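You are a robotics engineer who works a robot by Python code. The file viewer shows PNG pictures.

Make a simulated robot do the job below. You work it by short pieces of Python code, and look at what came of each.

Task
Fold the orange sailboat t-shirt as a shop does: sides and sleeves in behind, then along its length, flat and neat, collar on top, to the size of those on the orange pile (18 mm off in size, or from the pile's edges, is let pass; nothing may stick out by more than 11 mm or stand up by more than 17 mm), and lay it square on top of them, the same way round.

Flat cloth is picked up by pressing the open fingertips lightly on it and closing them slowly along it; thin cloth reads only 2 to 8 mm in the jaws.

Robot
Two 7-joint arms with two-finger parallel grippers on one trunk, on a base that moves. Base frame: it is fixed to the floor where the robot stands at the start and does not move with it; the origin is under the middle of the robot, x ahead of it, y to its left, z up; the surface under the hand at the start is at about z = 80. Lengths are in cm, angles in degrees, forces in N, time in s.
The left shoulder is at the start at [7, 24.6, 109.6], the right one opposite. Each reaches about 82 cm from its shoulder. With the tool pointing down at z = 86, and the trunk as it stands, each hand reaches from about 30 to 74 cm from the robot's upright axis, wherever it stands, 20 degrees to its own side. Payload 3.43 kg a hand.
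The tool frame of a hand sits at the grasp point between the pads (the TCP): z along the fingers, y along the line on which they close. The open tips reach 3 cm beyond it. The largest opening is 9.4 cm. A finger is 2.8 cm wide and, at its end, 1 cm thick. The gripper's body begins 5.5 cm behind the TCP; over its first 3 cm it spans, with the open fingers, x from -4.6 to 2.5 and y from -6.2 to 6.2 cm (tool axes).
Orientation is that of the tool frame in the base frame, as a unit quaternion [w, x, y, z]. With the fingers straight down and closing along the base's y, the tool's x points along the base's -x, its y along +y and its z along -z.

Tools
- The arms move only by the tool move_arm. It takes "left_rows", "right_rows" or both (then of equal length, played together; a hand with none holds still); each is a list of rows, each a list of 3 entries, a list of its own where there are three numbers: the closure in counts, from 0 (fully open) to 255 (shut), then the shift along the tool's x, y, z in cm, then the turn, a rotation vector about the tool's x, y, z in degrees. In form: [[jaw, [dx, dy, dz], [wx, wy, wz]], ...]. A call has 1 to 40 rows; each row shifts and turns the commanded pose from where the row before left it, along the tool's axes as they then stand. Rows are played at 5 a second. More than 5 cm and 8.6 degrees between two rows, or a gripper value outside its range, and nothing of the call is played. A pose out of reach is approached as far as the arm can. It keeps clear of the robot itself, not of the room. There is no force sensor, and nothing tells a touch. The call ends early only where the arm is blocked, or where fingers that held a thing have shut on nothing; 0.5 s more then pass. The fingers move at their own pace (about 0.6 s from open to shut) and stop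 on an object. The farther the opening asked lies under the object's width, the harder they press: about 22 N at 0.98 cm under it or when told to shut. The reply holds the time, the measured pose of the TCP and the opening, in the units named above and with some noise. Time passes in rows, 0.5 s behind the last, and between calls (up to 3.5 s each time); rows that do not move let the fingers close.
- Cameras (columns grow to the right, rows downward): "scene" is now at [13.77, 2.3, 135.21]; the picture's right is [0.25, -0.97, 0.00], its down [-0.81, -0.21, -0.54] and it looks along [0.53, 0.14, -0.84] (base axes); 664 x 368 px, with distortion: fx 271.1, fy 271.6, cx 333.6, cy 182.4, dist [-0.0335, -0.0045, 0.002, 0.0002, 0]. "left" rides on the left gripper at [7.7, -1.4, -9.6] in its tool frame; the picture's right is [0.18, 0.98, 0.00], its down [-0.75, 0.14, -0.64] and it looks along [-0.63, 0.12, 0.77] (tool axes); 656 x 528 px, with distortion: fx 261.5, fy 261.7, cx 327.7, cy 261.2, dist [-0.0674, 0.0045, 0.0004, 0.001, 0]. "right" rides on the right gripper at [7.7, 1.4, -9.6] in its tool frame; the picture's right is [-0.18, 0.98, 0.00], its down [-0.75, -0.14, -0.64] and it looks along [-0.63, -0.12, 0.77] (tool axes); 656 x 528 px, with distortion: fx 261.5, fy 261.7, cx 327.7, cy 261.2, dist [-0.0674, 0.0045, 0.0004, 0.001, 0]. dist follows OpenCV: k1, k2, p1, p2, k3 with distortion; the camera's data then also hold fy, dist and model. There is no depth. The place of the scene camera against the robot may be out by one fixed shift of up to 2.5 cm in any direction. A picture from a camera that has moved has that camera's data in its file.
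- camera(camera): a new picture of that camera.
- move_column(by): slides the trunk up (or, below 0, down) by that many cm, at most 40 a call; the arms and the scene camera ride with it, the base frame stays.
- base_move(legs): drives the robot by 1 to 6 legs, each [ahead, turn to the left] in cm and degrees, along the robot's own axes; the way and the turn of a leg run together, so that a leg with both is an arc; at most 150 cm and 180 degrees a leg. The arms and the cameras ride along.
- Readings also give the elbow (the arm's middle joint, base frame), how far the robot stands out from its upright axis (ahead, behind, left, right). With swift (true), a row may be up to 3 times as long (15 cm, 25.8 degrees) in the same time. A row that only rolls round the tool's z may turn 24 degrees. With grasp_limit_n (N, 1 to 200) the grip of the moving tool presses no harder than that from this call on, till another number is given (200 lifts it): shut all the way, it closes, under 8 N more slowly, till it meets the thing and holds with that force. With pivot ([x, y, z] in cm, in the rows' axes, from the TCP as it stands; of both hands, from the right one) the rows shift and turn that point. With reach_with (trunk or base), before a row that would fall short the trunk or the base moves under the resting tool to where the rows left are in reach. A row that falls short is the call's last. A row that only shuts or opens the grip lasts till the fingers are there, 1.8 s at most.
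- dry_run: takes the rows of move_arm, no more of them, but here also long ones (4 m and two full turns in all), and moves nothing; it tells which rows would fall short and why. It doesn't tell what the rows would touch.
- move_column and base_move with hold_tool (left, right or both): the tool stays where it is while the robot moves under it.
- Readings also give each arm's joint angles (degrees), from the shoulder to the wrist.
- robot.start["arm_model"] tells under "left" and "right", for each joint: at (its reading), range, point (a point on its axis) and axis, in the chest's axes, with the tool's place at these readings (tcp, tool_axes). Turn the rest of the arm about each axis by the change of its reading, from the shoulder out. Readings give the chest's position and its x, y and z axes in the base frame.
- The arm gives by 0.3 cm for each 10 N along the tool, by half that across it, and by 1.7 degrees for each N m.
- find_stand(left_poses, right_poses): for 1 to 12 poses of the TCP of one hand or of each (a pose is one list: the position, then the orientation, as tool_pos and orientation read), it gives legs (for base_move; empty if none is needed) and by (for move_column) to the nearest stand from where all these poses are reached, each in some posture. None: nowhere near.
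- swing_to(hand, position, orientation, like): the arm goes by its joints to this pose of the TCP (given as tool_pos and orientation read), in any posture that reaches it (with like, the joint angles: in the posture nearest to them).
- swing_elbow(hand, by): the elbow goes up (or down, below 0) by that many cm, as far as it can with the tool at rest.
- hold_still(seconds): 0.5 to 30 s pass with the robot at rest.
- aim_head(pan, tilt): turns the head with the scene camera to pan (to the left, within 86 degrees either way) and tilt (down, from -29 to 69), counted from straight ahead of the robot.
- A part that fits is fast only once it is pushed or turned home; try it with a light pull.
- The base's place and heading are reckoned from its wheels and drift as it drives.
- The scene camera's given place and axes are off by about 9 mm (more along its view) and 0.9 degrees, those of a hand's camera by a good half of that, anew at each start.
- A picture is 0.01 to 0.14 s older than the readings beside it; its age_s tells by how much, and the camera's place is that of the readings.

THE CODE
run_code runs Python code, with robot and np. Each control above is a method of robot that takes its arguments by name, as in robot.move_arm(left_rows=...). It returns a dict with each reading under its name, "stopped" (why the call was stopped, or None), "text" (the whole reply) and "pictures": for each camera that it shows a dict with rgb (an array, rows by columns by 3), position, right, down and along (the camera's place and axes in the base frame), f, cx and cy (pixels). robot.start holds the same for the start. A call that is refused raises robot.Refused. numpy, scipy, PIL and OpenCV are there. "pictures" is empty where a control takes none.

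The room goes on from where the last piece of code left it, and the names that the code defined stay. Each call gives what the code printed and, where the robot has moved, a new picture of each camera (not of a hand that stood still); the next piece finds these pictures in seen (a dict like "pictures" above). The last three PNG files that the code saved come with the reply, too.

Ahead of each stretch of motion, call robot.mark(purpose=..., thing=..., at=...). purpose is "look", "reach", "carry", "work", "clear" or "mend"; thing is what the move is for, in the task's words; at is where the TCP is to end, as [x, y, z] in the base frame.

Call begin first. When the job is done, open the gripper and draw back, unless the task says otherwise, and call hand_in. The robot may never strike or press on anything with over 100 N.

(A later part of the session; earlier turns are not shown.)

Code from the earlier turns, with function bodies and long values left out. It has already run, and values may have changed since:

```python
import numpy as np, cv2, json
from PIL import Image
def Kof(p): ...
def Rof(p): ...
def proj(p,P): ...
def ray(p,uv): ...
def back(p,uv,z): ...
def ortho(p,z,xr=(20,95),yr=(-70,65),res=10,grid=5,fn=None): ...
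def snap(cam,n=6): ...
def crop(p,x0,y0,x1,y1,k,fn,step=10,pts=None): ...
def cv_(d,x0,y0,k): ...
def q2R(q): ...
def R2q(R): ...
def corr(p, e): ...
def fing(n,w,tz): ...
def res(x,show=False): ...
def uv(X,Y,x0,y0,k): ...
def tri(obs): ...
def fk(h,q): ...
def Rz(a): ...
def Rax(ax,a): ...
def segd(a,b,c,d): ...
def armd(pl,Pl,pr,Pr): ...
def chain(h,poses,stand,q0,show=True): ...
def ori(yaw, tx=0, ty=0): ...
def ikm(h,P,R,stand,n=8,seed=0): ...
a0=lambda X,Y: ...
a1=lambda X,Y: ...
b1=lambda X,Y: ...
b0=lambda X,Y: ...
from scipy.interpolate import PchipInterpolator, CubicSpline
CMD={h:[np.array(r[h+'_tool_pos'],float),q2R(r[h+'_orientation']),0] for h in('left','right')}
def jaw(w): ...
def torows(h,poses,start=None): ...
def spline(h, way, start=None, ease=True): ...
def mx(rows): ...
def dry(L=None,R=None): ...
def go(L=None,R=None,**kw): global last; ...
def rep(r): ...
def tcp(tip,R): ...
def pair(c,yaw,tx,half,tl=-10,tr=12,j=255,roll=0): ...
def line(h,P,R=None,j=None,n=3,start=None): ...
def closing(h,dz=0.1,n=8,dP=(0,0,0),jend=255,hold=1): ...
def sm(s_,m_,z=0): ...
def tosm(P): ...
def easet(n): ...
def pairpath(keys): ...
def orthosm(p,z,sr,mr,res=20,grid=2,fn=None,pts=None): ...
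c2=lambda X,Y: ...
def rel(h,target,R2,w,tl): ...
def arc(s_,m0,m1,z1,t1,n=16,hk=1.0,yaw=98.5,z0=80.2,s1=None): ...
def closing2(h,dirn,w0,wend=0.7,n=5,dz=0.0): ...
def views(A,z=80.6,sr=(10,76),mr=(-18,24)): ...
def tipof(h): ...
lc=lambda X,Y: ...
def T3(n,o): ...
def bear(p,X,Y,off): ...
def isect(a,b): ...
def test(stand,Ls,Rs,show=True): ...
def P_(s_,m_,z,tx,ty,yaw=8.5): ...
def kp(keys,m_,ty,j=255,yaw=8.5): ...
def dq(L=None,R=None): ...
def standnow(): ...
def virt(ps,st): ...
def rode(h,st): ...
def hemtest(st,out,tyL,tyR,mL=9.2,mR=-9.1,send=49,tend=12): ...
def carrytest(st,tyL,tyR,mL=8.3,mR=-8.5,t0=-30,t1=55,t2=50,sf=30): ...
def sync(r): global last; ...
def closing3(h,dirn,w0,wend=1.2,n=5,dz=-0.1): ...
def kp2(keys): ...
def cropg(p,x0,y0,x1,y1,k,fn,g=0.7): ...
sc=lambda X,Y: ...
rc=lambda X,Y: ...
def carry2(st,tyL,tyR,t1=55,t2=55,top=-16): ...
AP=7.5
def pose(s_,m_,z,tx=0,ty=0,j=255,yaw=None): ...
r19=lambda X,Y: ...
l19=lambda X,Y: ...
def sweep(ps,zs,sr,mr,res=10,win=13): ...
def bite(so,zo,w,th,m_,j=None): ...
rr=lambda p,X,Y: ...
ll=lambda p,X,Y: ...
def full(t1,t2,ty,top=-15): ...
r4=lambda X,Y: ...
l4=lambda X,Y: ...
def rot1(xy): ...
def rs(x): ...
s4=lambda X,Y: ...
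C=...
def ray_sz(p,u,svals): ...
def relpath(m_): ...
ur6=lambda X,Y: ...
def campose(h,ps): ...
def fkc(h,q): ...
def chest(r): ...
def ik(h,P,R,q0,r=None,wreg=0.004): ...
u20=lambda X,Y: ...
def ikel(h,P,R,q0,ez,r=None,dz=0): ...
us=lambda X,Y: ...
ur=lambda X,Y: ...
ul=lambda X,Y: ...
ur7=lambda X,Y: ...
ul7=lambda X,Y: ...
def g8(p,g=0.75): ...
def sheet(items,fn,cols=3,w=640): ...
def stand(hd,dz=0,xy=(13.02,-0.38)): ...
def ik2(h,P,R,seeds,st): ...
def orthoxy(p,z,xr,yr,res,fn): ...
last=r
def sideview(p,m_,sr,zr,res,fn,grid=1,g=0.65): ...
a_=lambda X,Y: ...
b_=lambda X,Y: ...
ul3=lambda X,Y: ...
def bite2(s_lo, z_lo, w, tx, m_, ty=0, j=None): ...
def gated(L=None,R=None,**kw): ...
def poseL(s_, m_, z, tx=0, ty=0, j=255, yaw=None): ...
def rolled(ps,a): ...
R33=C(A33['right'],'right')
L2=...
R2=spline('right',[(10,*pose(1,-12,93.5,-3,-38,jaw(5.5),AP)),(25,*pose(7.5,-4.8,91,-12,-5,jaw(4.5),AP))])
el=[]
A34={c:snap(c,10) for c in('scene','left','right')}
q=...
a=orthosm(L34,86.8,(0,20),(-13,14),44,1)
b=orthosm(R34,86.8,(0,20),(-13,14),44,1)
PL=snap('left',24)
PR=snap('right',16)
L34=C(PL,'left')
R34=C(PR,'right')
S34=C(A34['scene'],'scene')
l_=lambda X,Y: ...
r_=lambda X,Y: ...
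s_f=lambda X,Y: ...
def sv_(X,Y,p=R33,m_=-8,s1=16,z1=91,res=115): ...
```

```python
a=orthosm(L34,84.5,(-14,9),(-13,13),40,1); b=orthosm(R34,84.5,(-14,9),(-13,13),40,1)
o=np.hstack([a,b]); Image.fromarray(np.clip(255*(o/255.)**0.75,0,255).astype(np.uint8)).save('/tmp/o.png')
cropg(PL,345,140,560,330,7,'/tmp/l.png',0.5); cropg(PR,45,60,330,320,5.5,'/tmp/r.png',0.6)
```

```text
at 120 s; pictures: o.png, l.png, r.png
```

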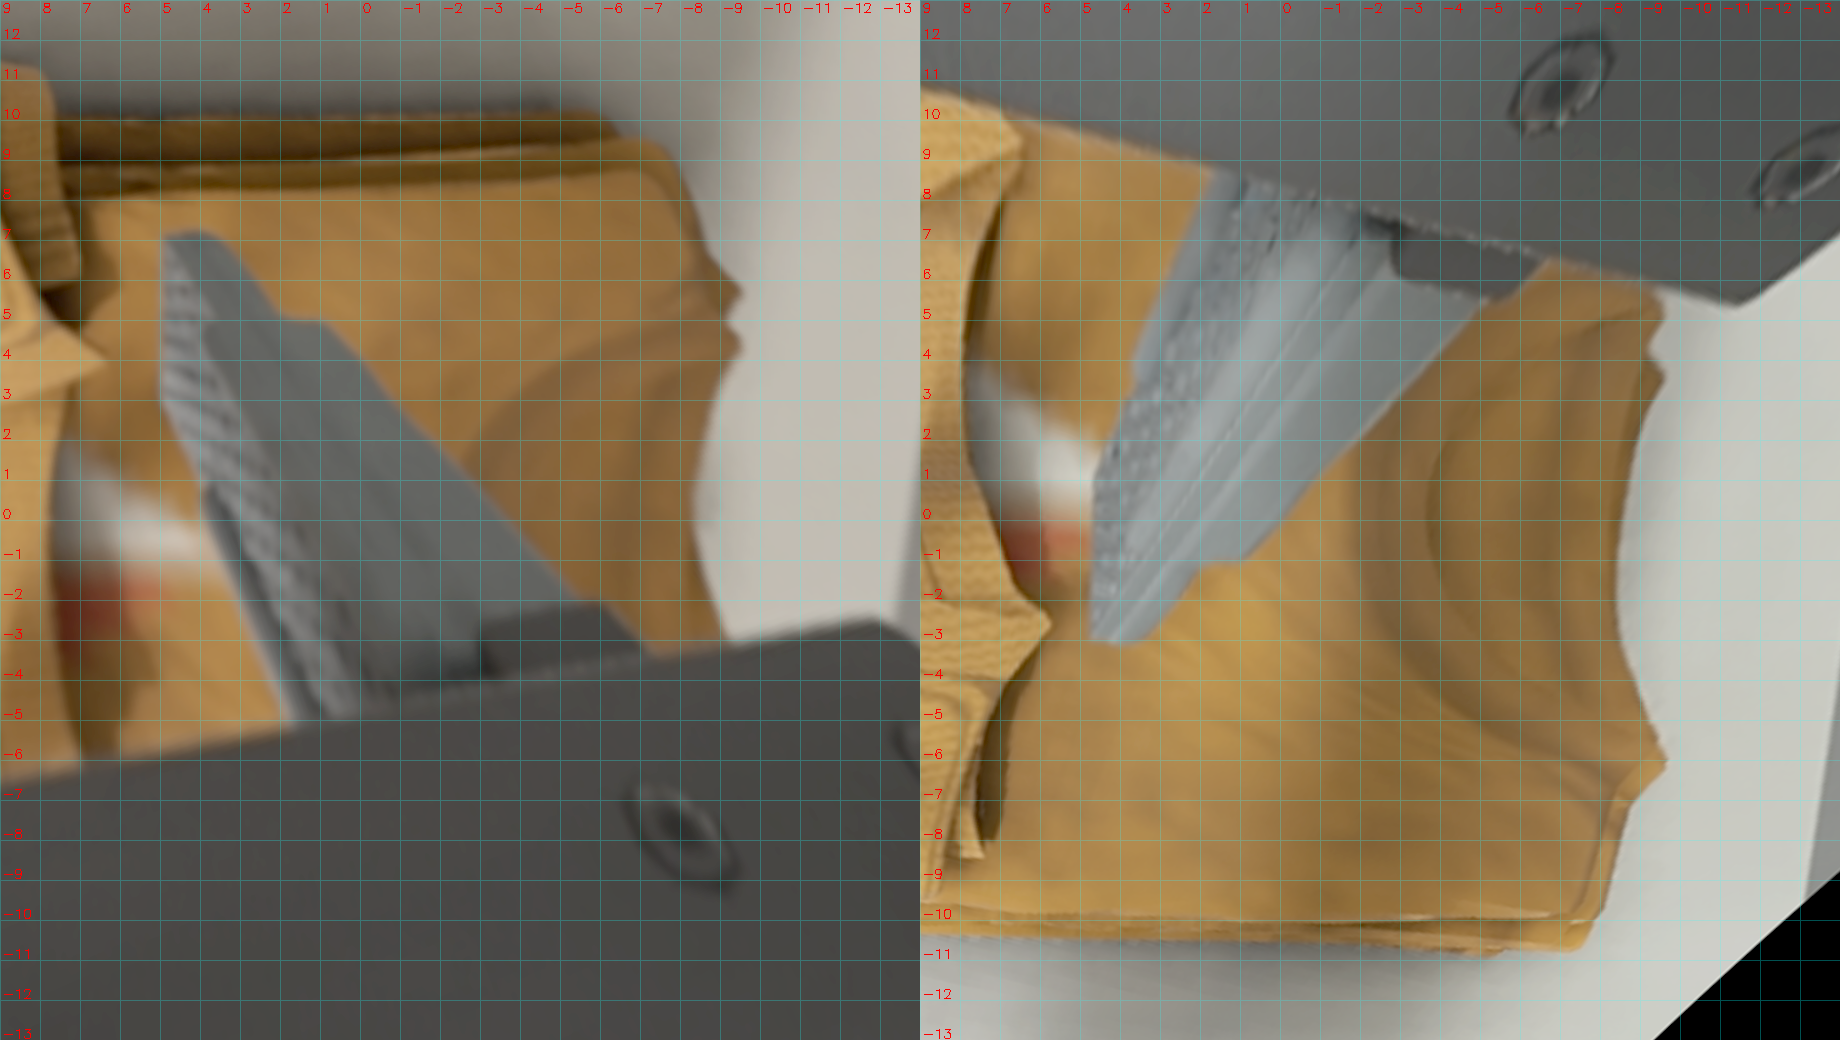

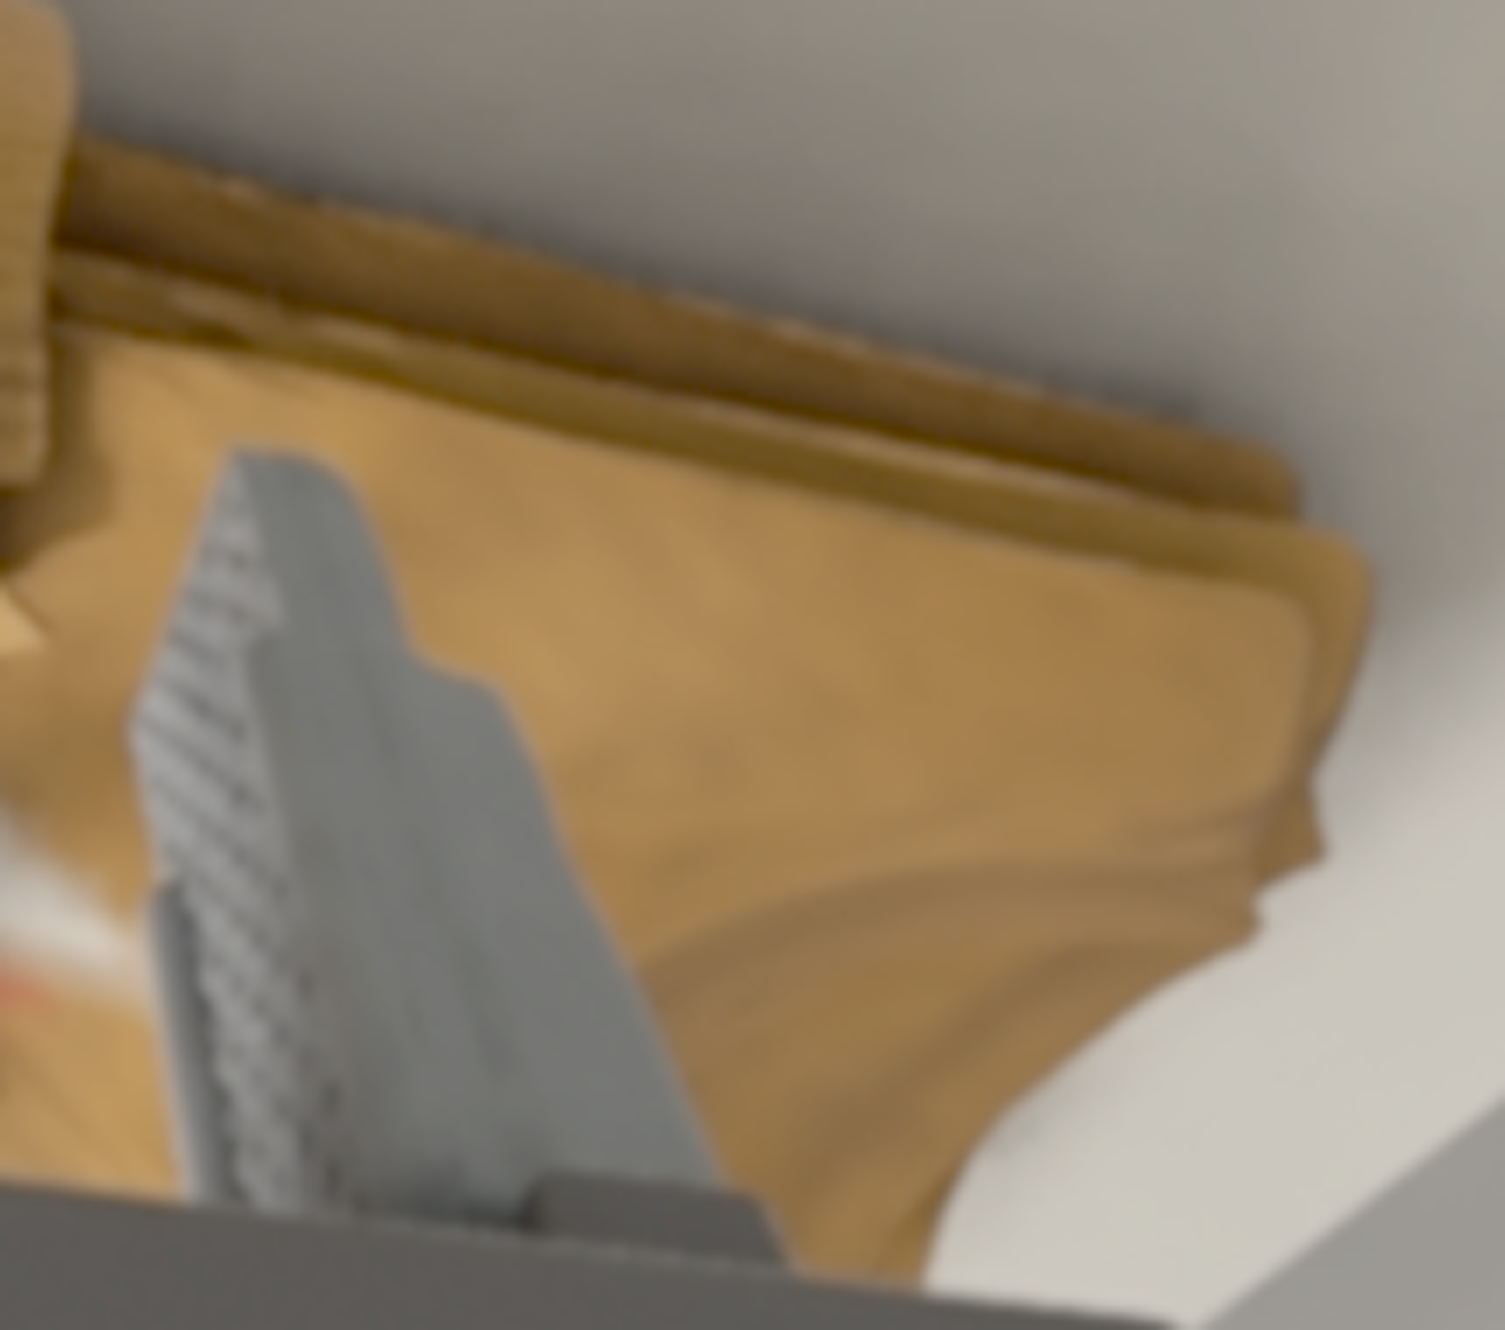

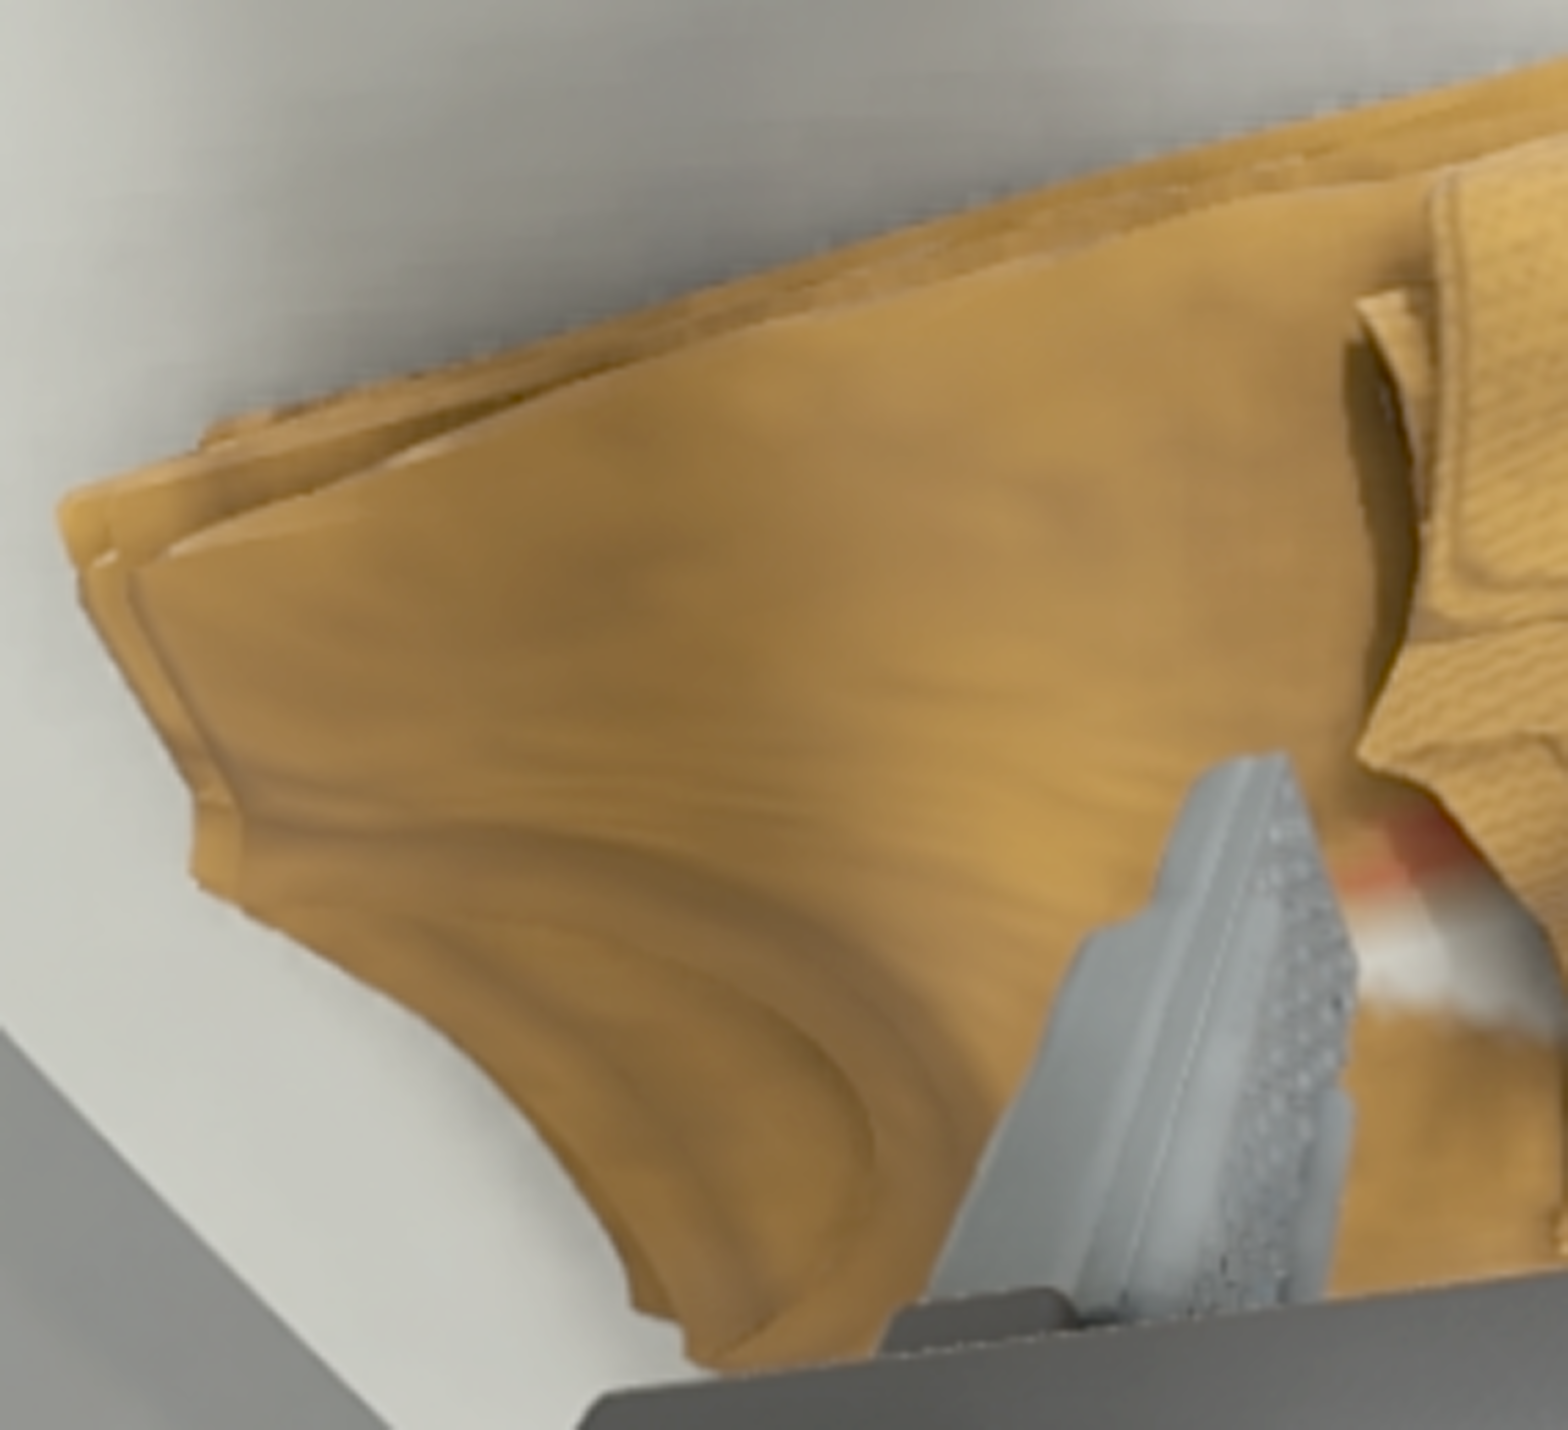

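```python
def LB(*a,**k): return rolled(bite2(*a,**k),180)
mA_L,mA_R=5.4,-4.2; tyL,tyR=5,-17; txA=-12; cA=np.cos(np.radians(12))
LA=spline('left',[(5,*LB(8.9-4.2*cA,86.9,4.2,txA,mA_L,tyL))]); RA=spline('right',[(5,*bite2(8.4-4.2*cA,86.95,4.2,txA,mA_R,tyR))])
print(dq(LA,RA))
def openpath(keys,dm=(0,0)):
    K=np.array(keys,float); V=PchipInterpolator(K[:,0],K[:,1:])(easet(int(K[-1,0])))
    return [poseL(v[0]+v[5],v[3],v[1],v[2],tyL,255,AP) for v in V],[pose(v[0],v[4],v[1],v[2],tyR,255,AP) for v in V]
keys=[(0,7.8,87.0,-12,5.4,-4.2,.6),(4,11.5,92,-10,5.4,-4.9,.3),(8,17.5,97.8,-10,5.3,-5.5,0),(12,24,102.5,-12,5.2,-5.7,0),(15,29.5,104.2,-16,5.2,-5.7,0),(19,37,102,-26,5.2,-5.7,0),(23,43.5,95.5,-36,5.2,-5.7,0),(28,49.5,86,-42,5.2,-5.7,0)]
LBp,RBp=openpath(keys)
print(dq(LA+LBp,RA+RBp),mx(torows('left',LA+LBp)))
```

```text
every row is in reach
every row is in reach (np.float64(2.72), np.float64(3.08))
at 120 s; pictures: scene
```

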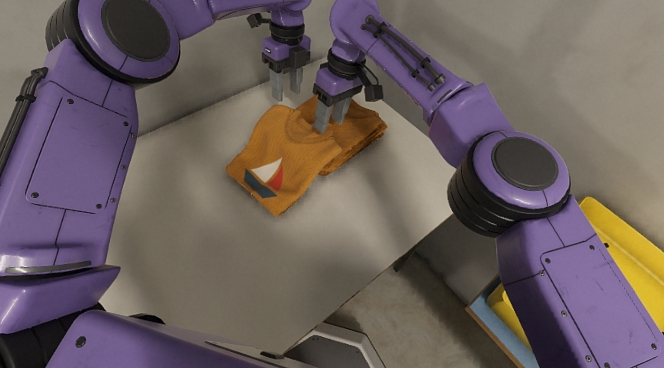

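```python
robot.mark(purpose="mend",thing="orange sailboat t-shirt's collar",at=[float(v) for v in LA[-1][0].round(1)])
r=gated(LA,RA)
A35={c:snap(c,10) for c in('left','right')}
L35=C(A35['left'],'left'); R35=C(A35['right'],'right')
cropg(A35['left'],230,110,450,300,7,'/tmp/l.png',0.55); cropg(A35['right'],220,70,440,300,6,'/tmp/r.png',0.65)
```

```text
every row is in reach {'left': (np.float64(1.64), np.float64(1.61)), 'right': (np.float64(1.16), np.float64(3.58))}
t 121.8 stopped None chest [13.03, -0.38, 109.56]
left [ 67.88 -37.46  90.31] off [-0.06  0.01  0.05] [-0.2  0.  -0.3] w 4.37 q [110.6, 6.4, 25.3, 44.0, 5.2, -101.0, -75.5] elbow [55.4, -12.0, 117.2]
right [ 57.35 -39.31  90.24] off [-0.01  0.03  0.05] [ 0.  -0.1  0. ] w 4.17 q [90.2, -3.5, 86.3, 49.2, -48.4, -85.5, 16.6] elbow [18.9, -40.8, 109.5]
at 122 s; pictures: scene, right, left, l.png, r.png
```

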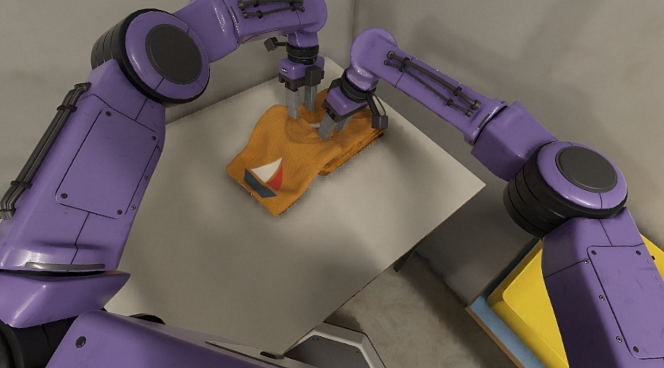

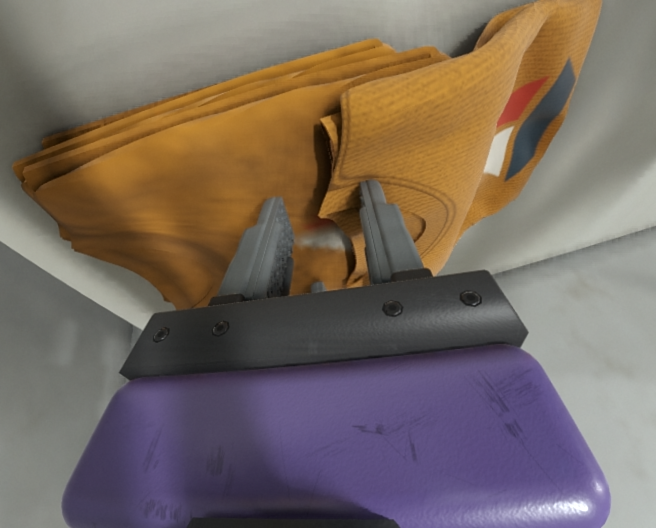

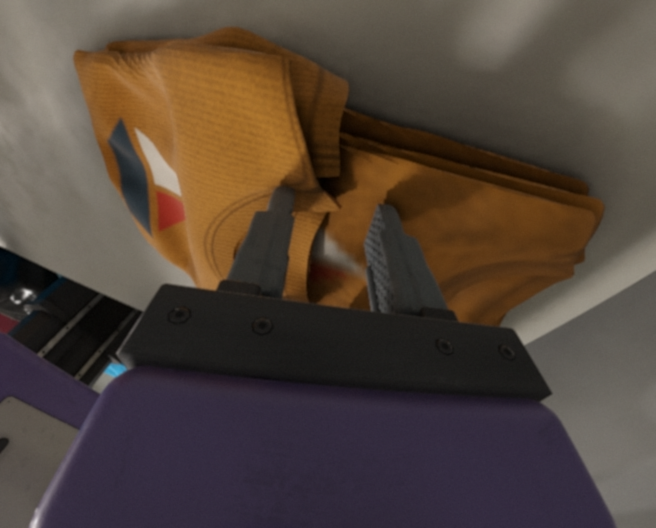

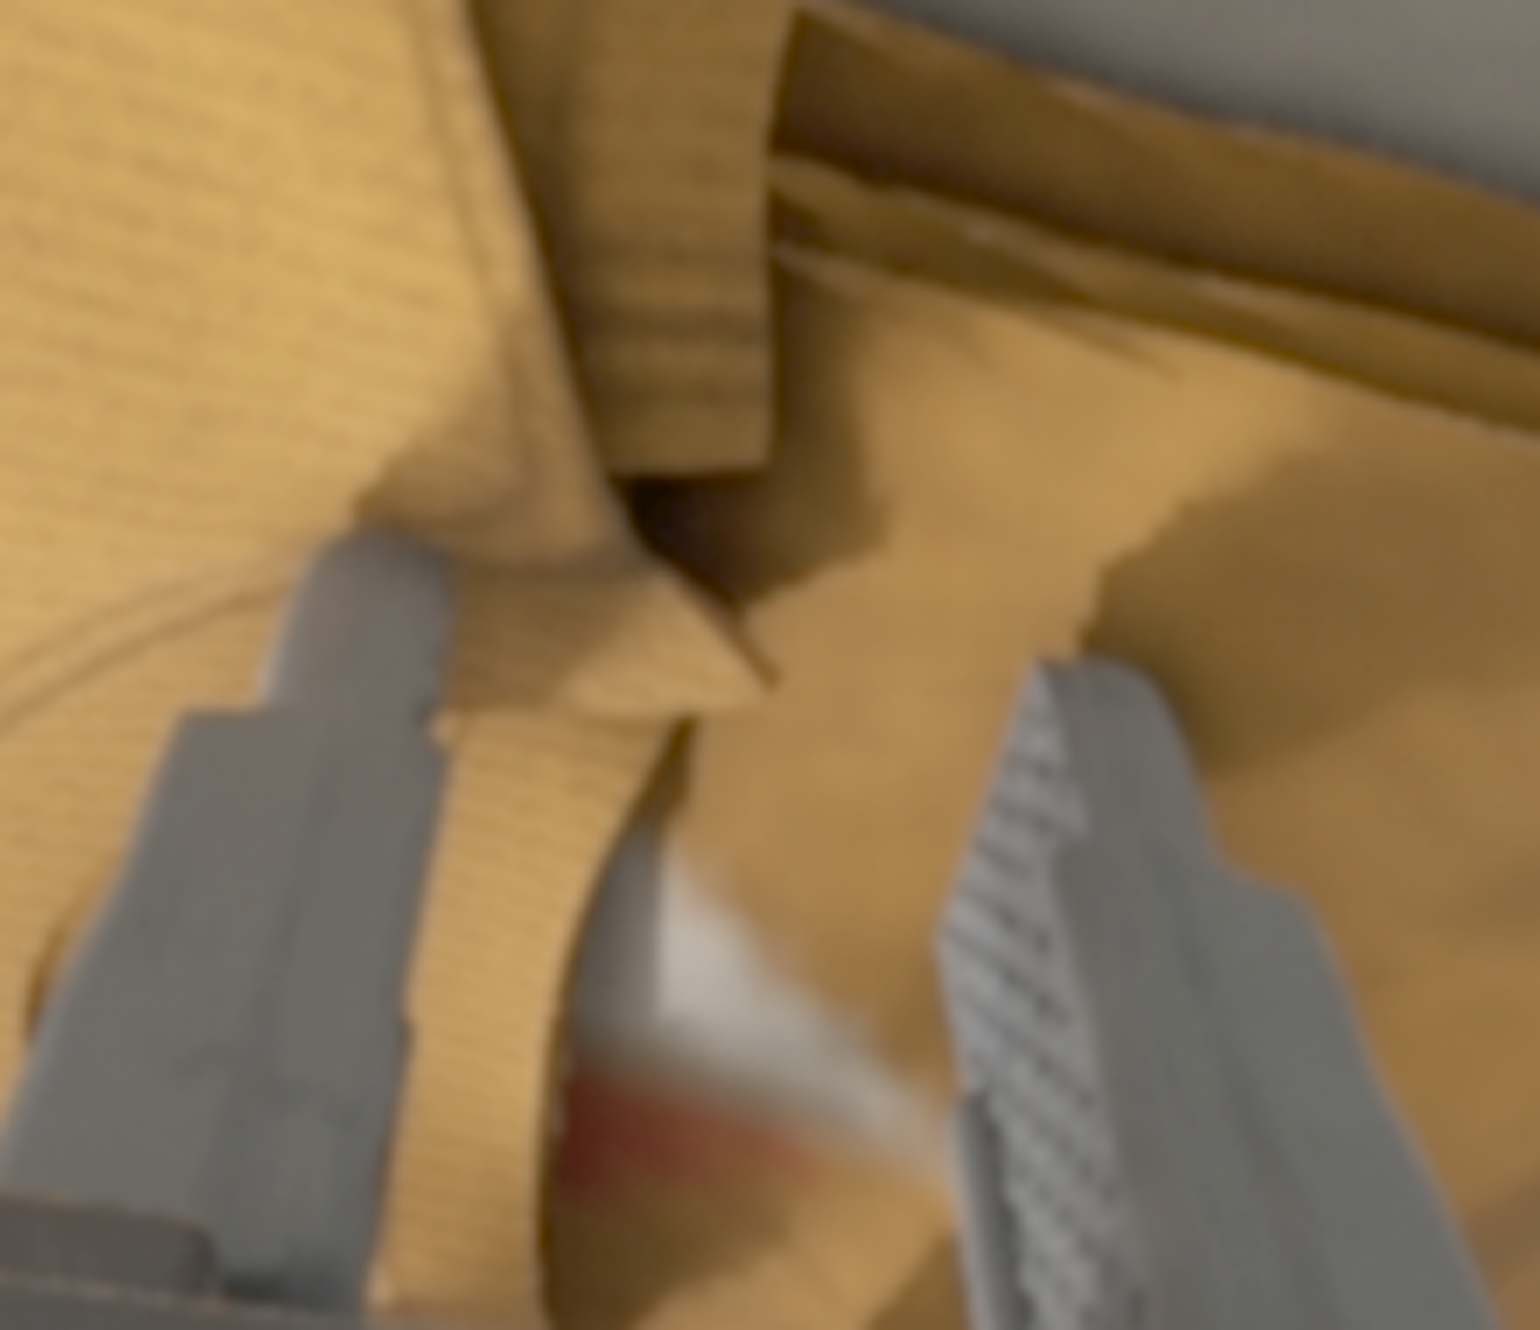

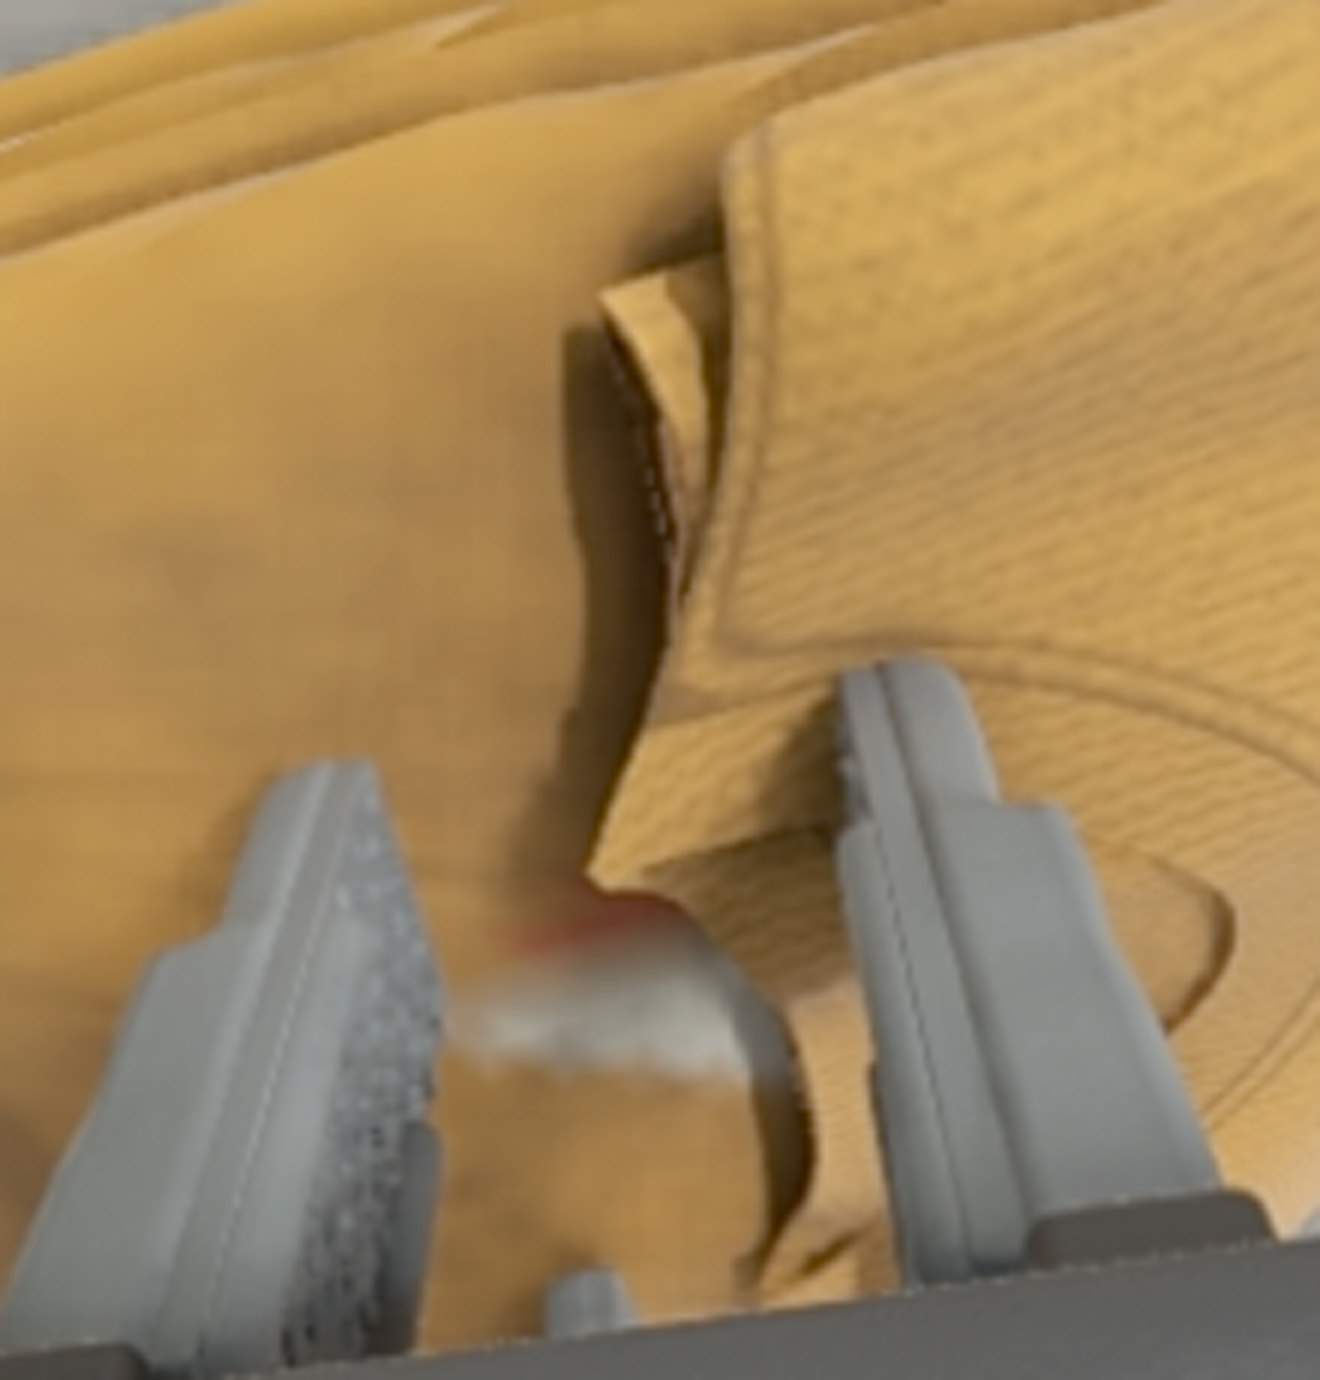

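```python
l5=lambda X,Y:(L35,uv(X,Y,230,110,7)); r5=lambda X,Y:(R35,uv(X,Y,220,70,6))
S35=C(snap('scene',8),'scene')
T3('far tip',[l5(778,695),r5(755,1297)])
T3('far tip L34/35',[l5(778,695),l_(1503,953)])
T3('near tip R34/35',[r5(590,875),r_(108,888)])
T3('hem flap corner',[l5(768,468),l_(1495,803)])
T3('near hem corner',[r5(600,292),r_(108,472)])
for z in (86.8,87.1,87.4,87.7): print(z,tosm(back(*r5(590,875),z)[0]).round(2),tosm(back(*l5(778,695),z)[0]).round(2))
for h,p in(('left',L35),('right',R35)):
    P,R,j=CMD[h]; w=last[h+'_width']
    for sy in(-1,1):
        for sx in(-1,1):
            Q=P+R@np.array([sx*1.4,sy*w/2,3]); u=proj(p,Q); o=(230,110,7) if h=='left' else (220,70,6)
            print(h,sx,sy,tosm(Q).round(1),Q[2].round(2),((u-o[:2]+.5)*o[2]).round())
```

```text
far tip [6.44 5.72] z 87.17 err 0.8
far tip L34/35 [6.5 5.3] z 86.59 err 0.9
near tip R34/35 [ 5.88 -4.41] z 87.76 err 0.8
hem flap corner [7.04 7.05] z 86.33 err 0.7
near hem corner [ 7.3  -8.99] z 86.64 err 0.2
86.8 [ 5.95 -3.41] [6.5  5.48]
87.1 [ 5.94 -3.72] [6.48 5.67]
87.4 [ 5.94 -4.04] [6.47 5.86]
87.7 [ 5.93 -4.35] [6.46 6.05]
left -1 -1 [9. 4.] 87.91 [423. 831.]
left 1 -1 [9.  6.8] 87.67 [463. 509.]
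left -1 1 [4.7 4. ] 87.0 [941. 914.]
left 1 1 [4.7 6.8] 86.76 [1043.  614.]
right -1 -1 [ 4.2 -2.9] 87.35 [ 453. 1003.]
right 1 -1 [ 4.4 -5.5] 86.55 [371. 754.]
right -1 1 [ 8.3 -2.9] 88.22 [863. 937.]
right 1 1 [ 8.5 -5.5] 87.42 [830. 670.]
at 122 s; pictures: none, as the robot has not moved
```

```python
LA2=[LB(5.2,86.7,4.1,-17,5.2,tyL),LB(6.2,86.6,3.8,-22,5.15,tyL),LB(7.1,86.6,3.5,-25,5.15,tyL),LB(7.5,86.62,2.6,-25,5.15,tyL),LB(7.8,86.65,1.7,-24,5.15,tyL),LB(7.95,86.7,0.9,-23,5.15,tyL),LB(8.0,86.75,0.35,-22,5.15,tyL,j=255),LB(8.0,86.75,0.35,-22,5.15,tyL,j=255)]
RA2=[bite2(4.7,87.05,4.1,-14,-4.2,tyR),bite2(5.4,87.05,3.6,-16,-4.2,tyR),bite2(6.1,87.05,3.0,-17,-4.2,tyR),bite2(6.7,87.05,2.3,-17,-4.2,tyR),bite2(7.1,87.08,1.6,-17,-4.2,tyR),bite2(7.3,87.1,0.9,-17,-4.2,tyR),bite2(7.35,87.15,0.35,-17,-4.2,tyR,j=255),bite2(7.35,87.15,0.35,-17,-4.2,tyR,j=255)]
LA2+=[poseL(8.6,5.3,87.8,-20,tyL,255,AP),poseL(9.5,5.4,89.2,-17,tyL,255,AP),poseL(10.2,5.4,90.2,-15,tyL,255,AP)]
RA2+=[pose(8.0,-4.3,88.1,-16,tyR,255,AP),pose(9.0,-4.5,89.4,-15,tyR,255,AP),pose(9.7,-4.7,90.3,-14,tyR,255,AP)]
robot.mark(purpose="mend",thing="orange sailboat t-shirt's collar",at=[float(v) for v in LA2[-1][0].round(1)])
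r=gated(LA2,RA2)
A36={c:snap(c,6) for c in('left','right')}
cropg(A36['left'],180,40,450,300,5,'/tmp/l.png',0.55); cropg(A36['right'],220,40,480,300,5,'/tmp/r.png',0.65)
```

```text
every row is in reach {'left': (np.float64(1.79), np.float64(5.0)), 'right': (np.float64(1.69), np.float64(2.0))}
t 124.6 stopped None chest [13.03, -0.42, 109.56]
left [ 67.42 -34.32  93.19] off [-0.1  -0.02  0.1 ] [-0.2 -0.2 -0.1] w 0.25 q [118.9, 9.9, 24.1, 55.4, 4.8, -101.8, -73.3] elbow [55.9, -9.7, 121.1]
right [ 56.41 -36.25  93.11] off [-0.02 -0.07  0.03] [ 0.2 -0.2 -0.1] w 0.28 q [94.0, -0.7, 85.7, 58.0, -44.9, -85.2, 22.6] elbow [17.8, -41.8, 111.3]
at 125 s; pictures: scene, right, left, l.png, r.png
```

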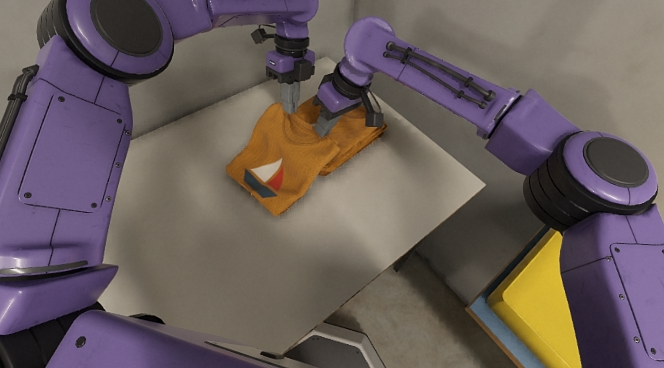

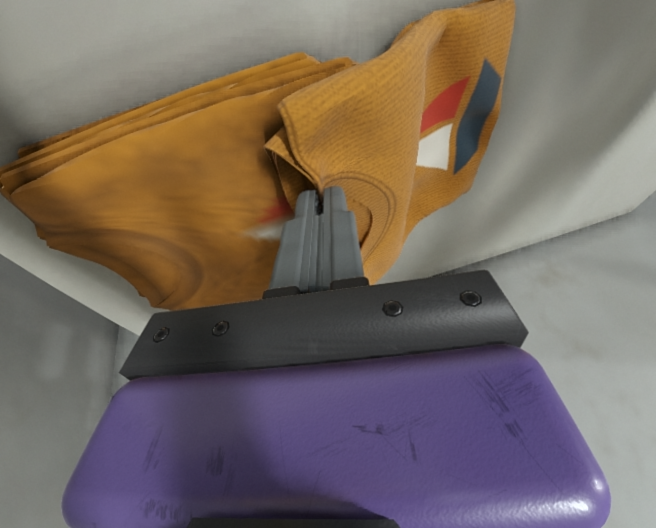

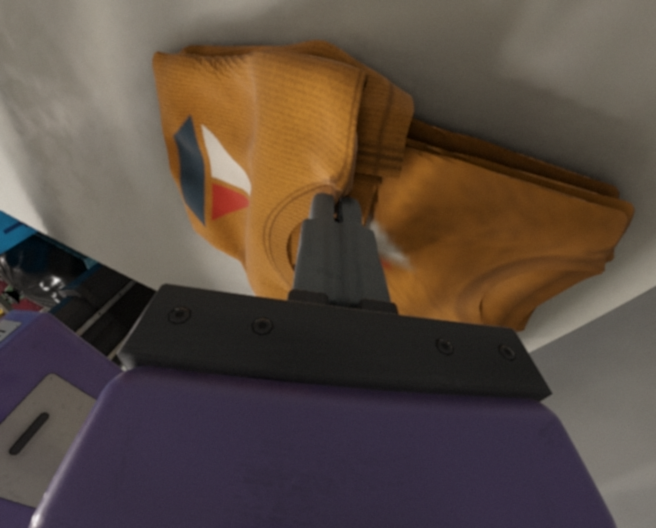

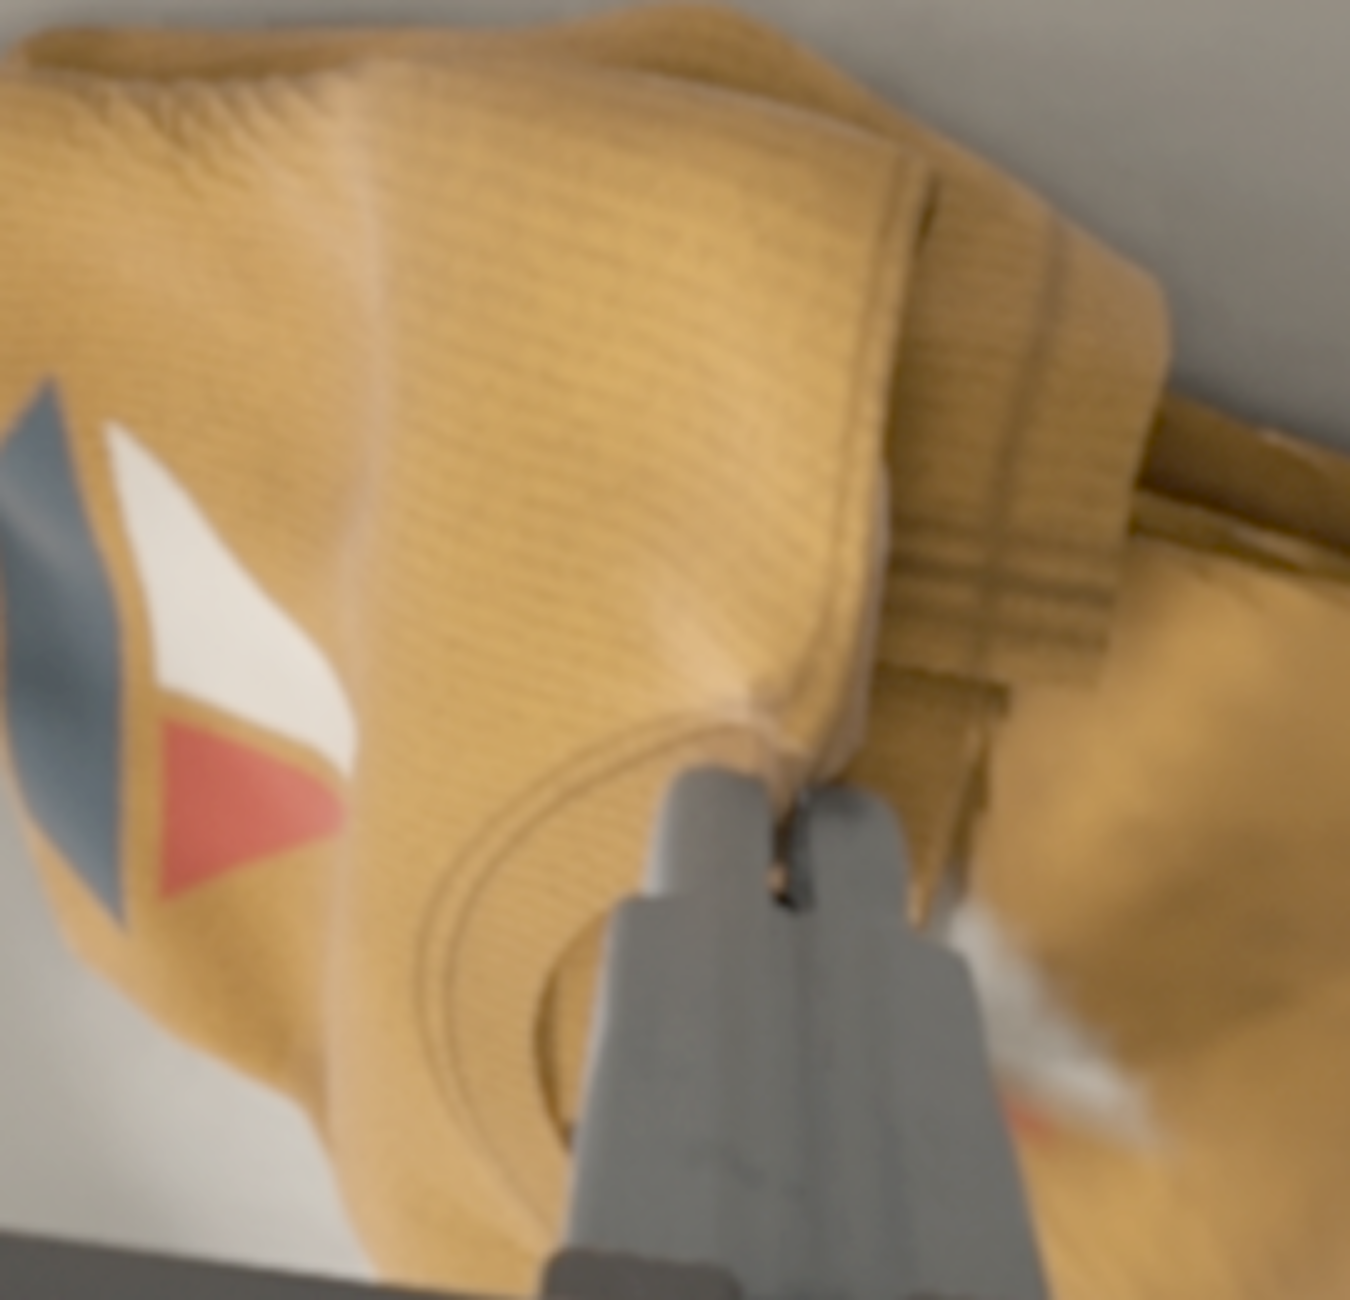

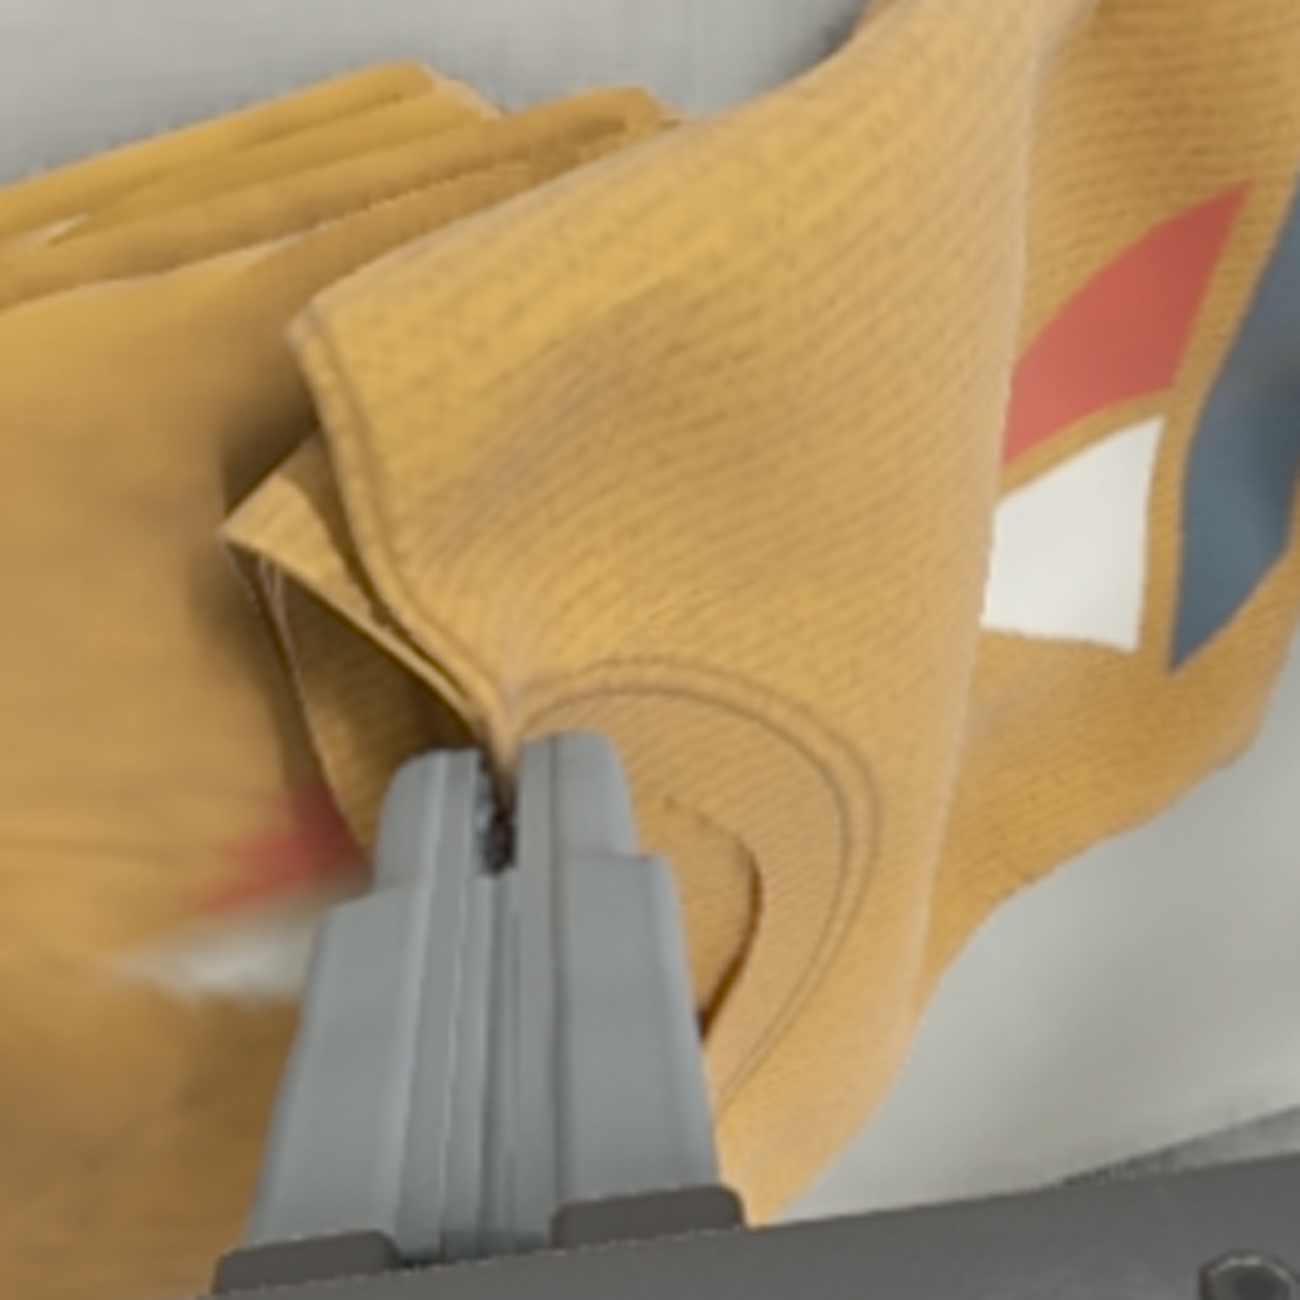

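```python
La=[poseL(9.8,5.4,89.7,-16,tyL,255,AP),poseL(9.1,5.3,88.9,-18,tyL,255,AP)]+[poseL(8.7,5.3,88.5,-19,tyL,255,AP)]*4
Ra=[pose(9.0,-4.5,89.5,-17,tyR,255,AP),pose(8.0,-4.3,88.4,-21,tyR,255,AP),bite2(7.25,87.75,0.3,-24,-4.2,tyR,j=255),bite2(7.25,87.75,1.0,-24,-4.2,tyR),bite2(7.2,87.75,1.7,-24,-4.2,tyR),bite2(7.2,87.75,1.7,-24,-4.2,tyR)]
r=gated(La,Ra)
A37={c:snap(c,8) for c in('left','right')}
cropg(A37['right'],250,90,430,260,8,'/tmp/r.png',0.65)
```

```text
every row is in reach {'left': (np.float64(1.16), np.float64(2.0)), 'right': (np.float64(1.68), np.float64(4.0))}
t 125.9 stopped None chest [13.02, -0.38, 109.56]
left [ 67.54 -35.93  91.36] off [-0.1   0.06  0.03] [-0.2 -0.2 -0.1] w 0.25 q [109.5, 4.8, 24.5, 40.6, 10.0, -112.4, -69.8] elbow [54.9, -12.6, 116.7]
right [ 57.17 -38.32  90.77] off [-0.05 -0.03  0.05] [-0.1 -0.2  0.1] w 1.74 q [88.1, -5.7, 88.9, 41.1, -36.1, -91.6, 13.7] elbow [19.6, -40.0, 108.6]
at 126 s; pictures: scene, right, left, r.png
```

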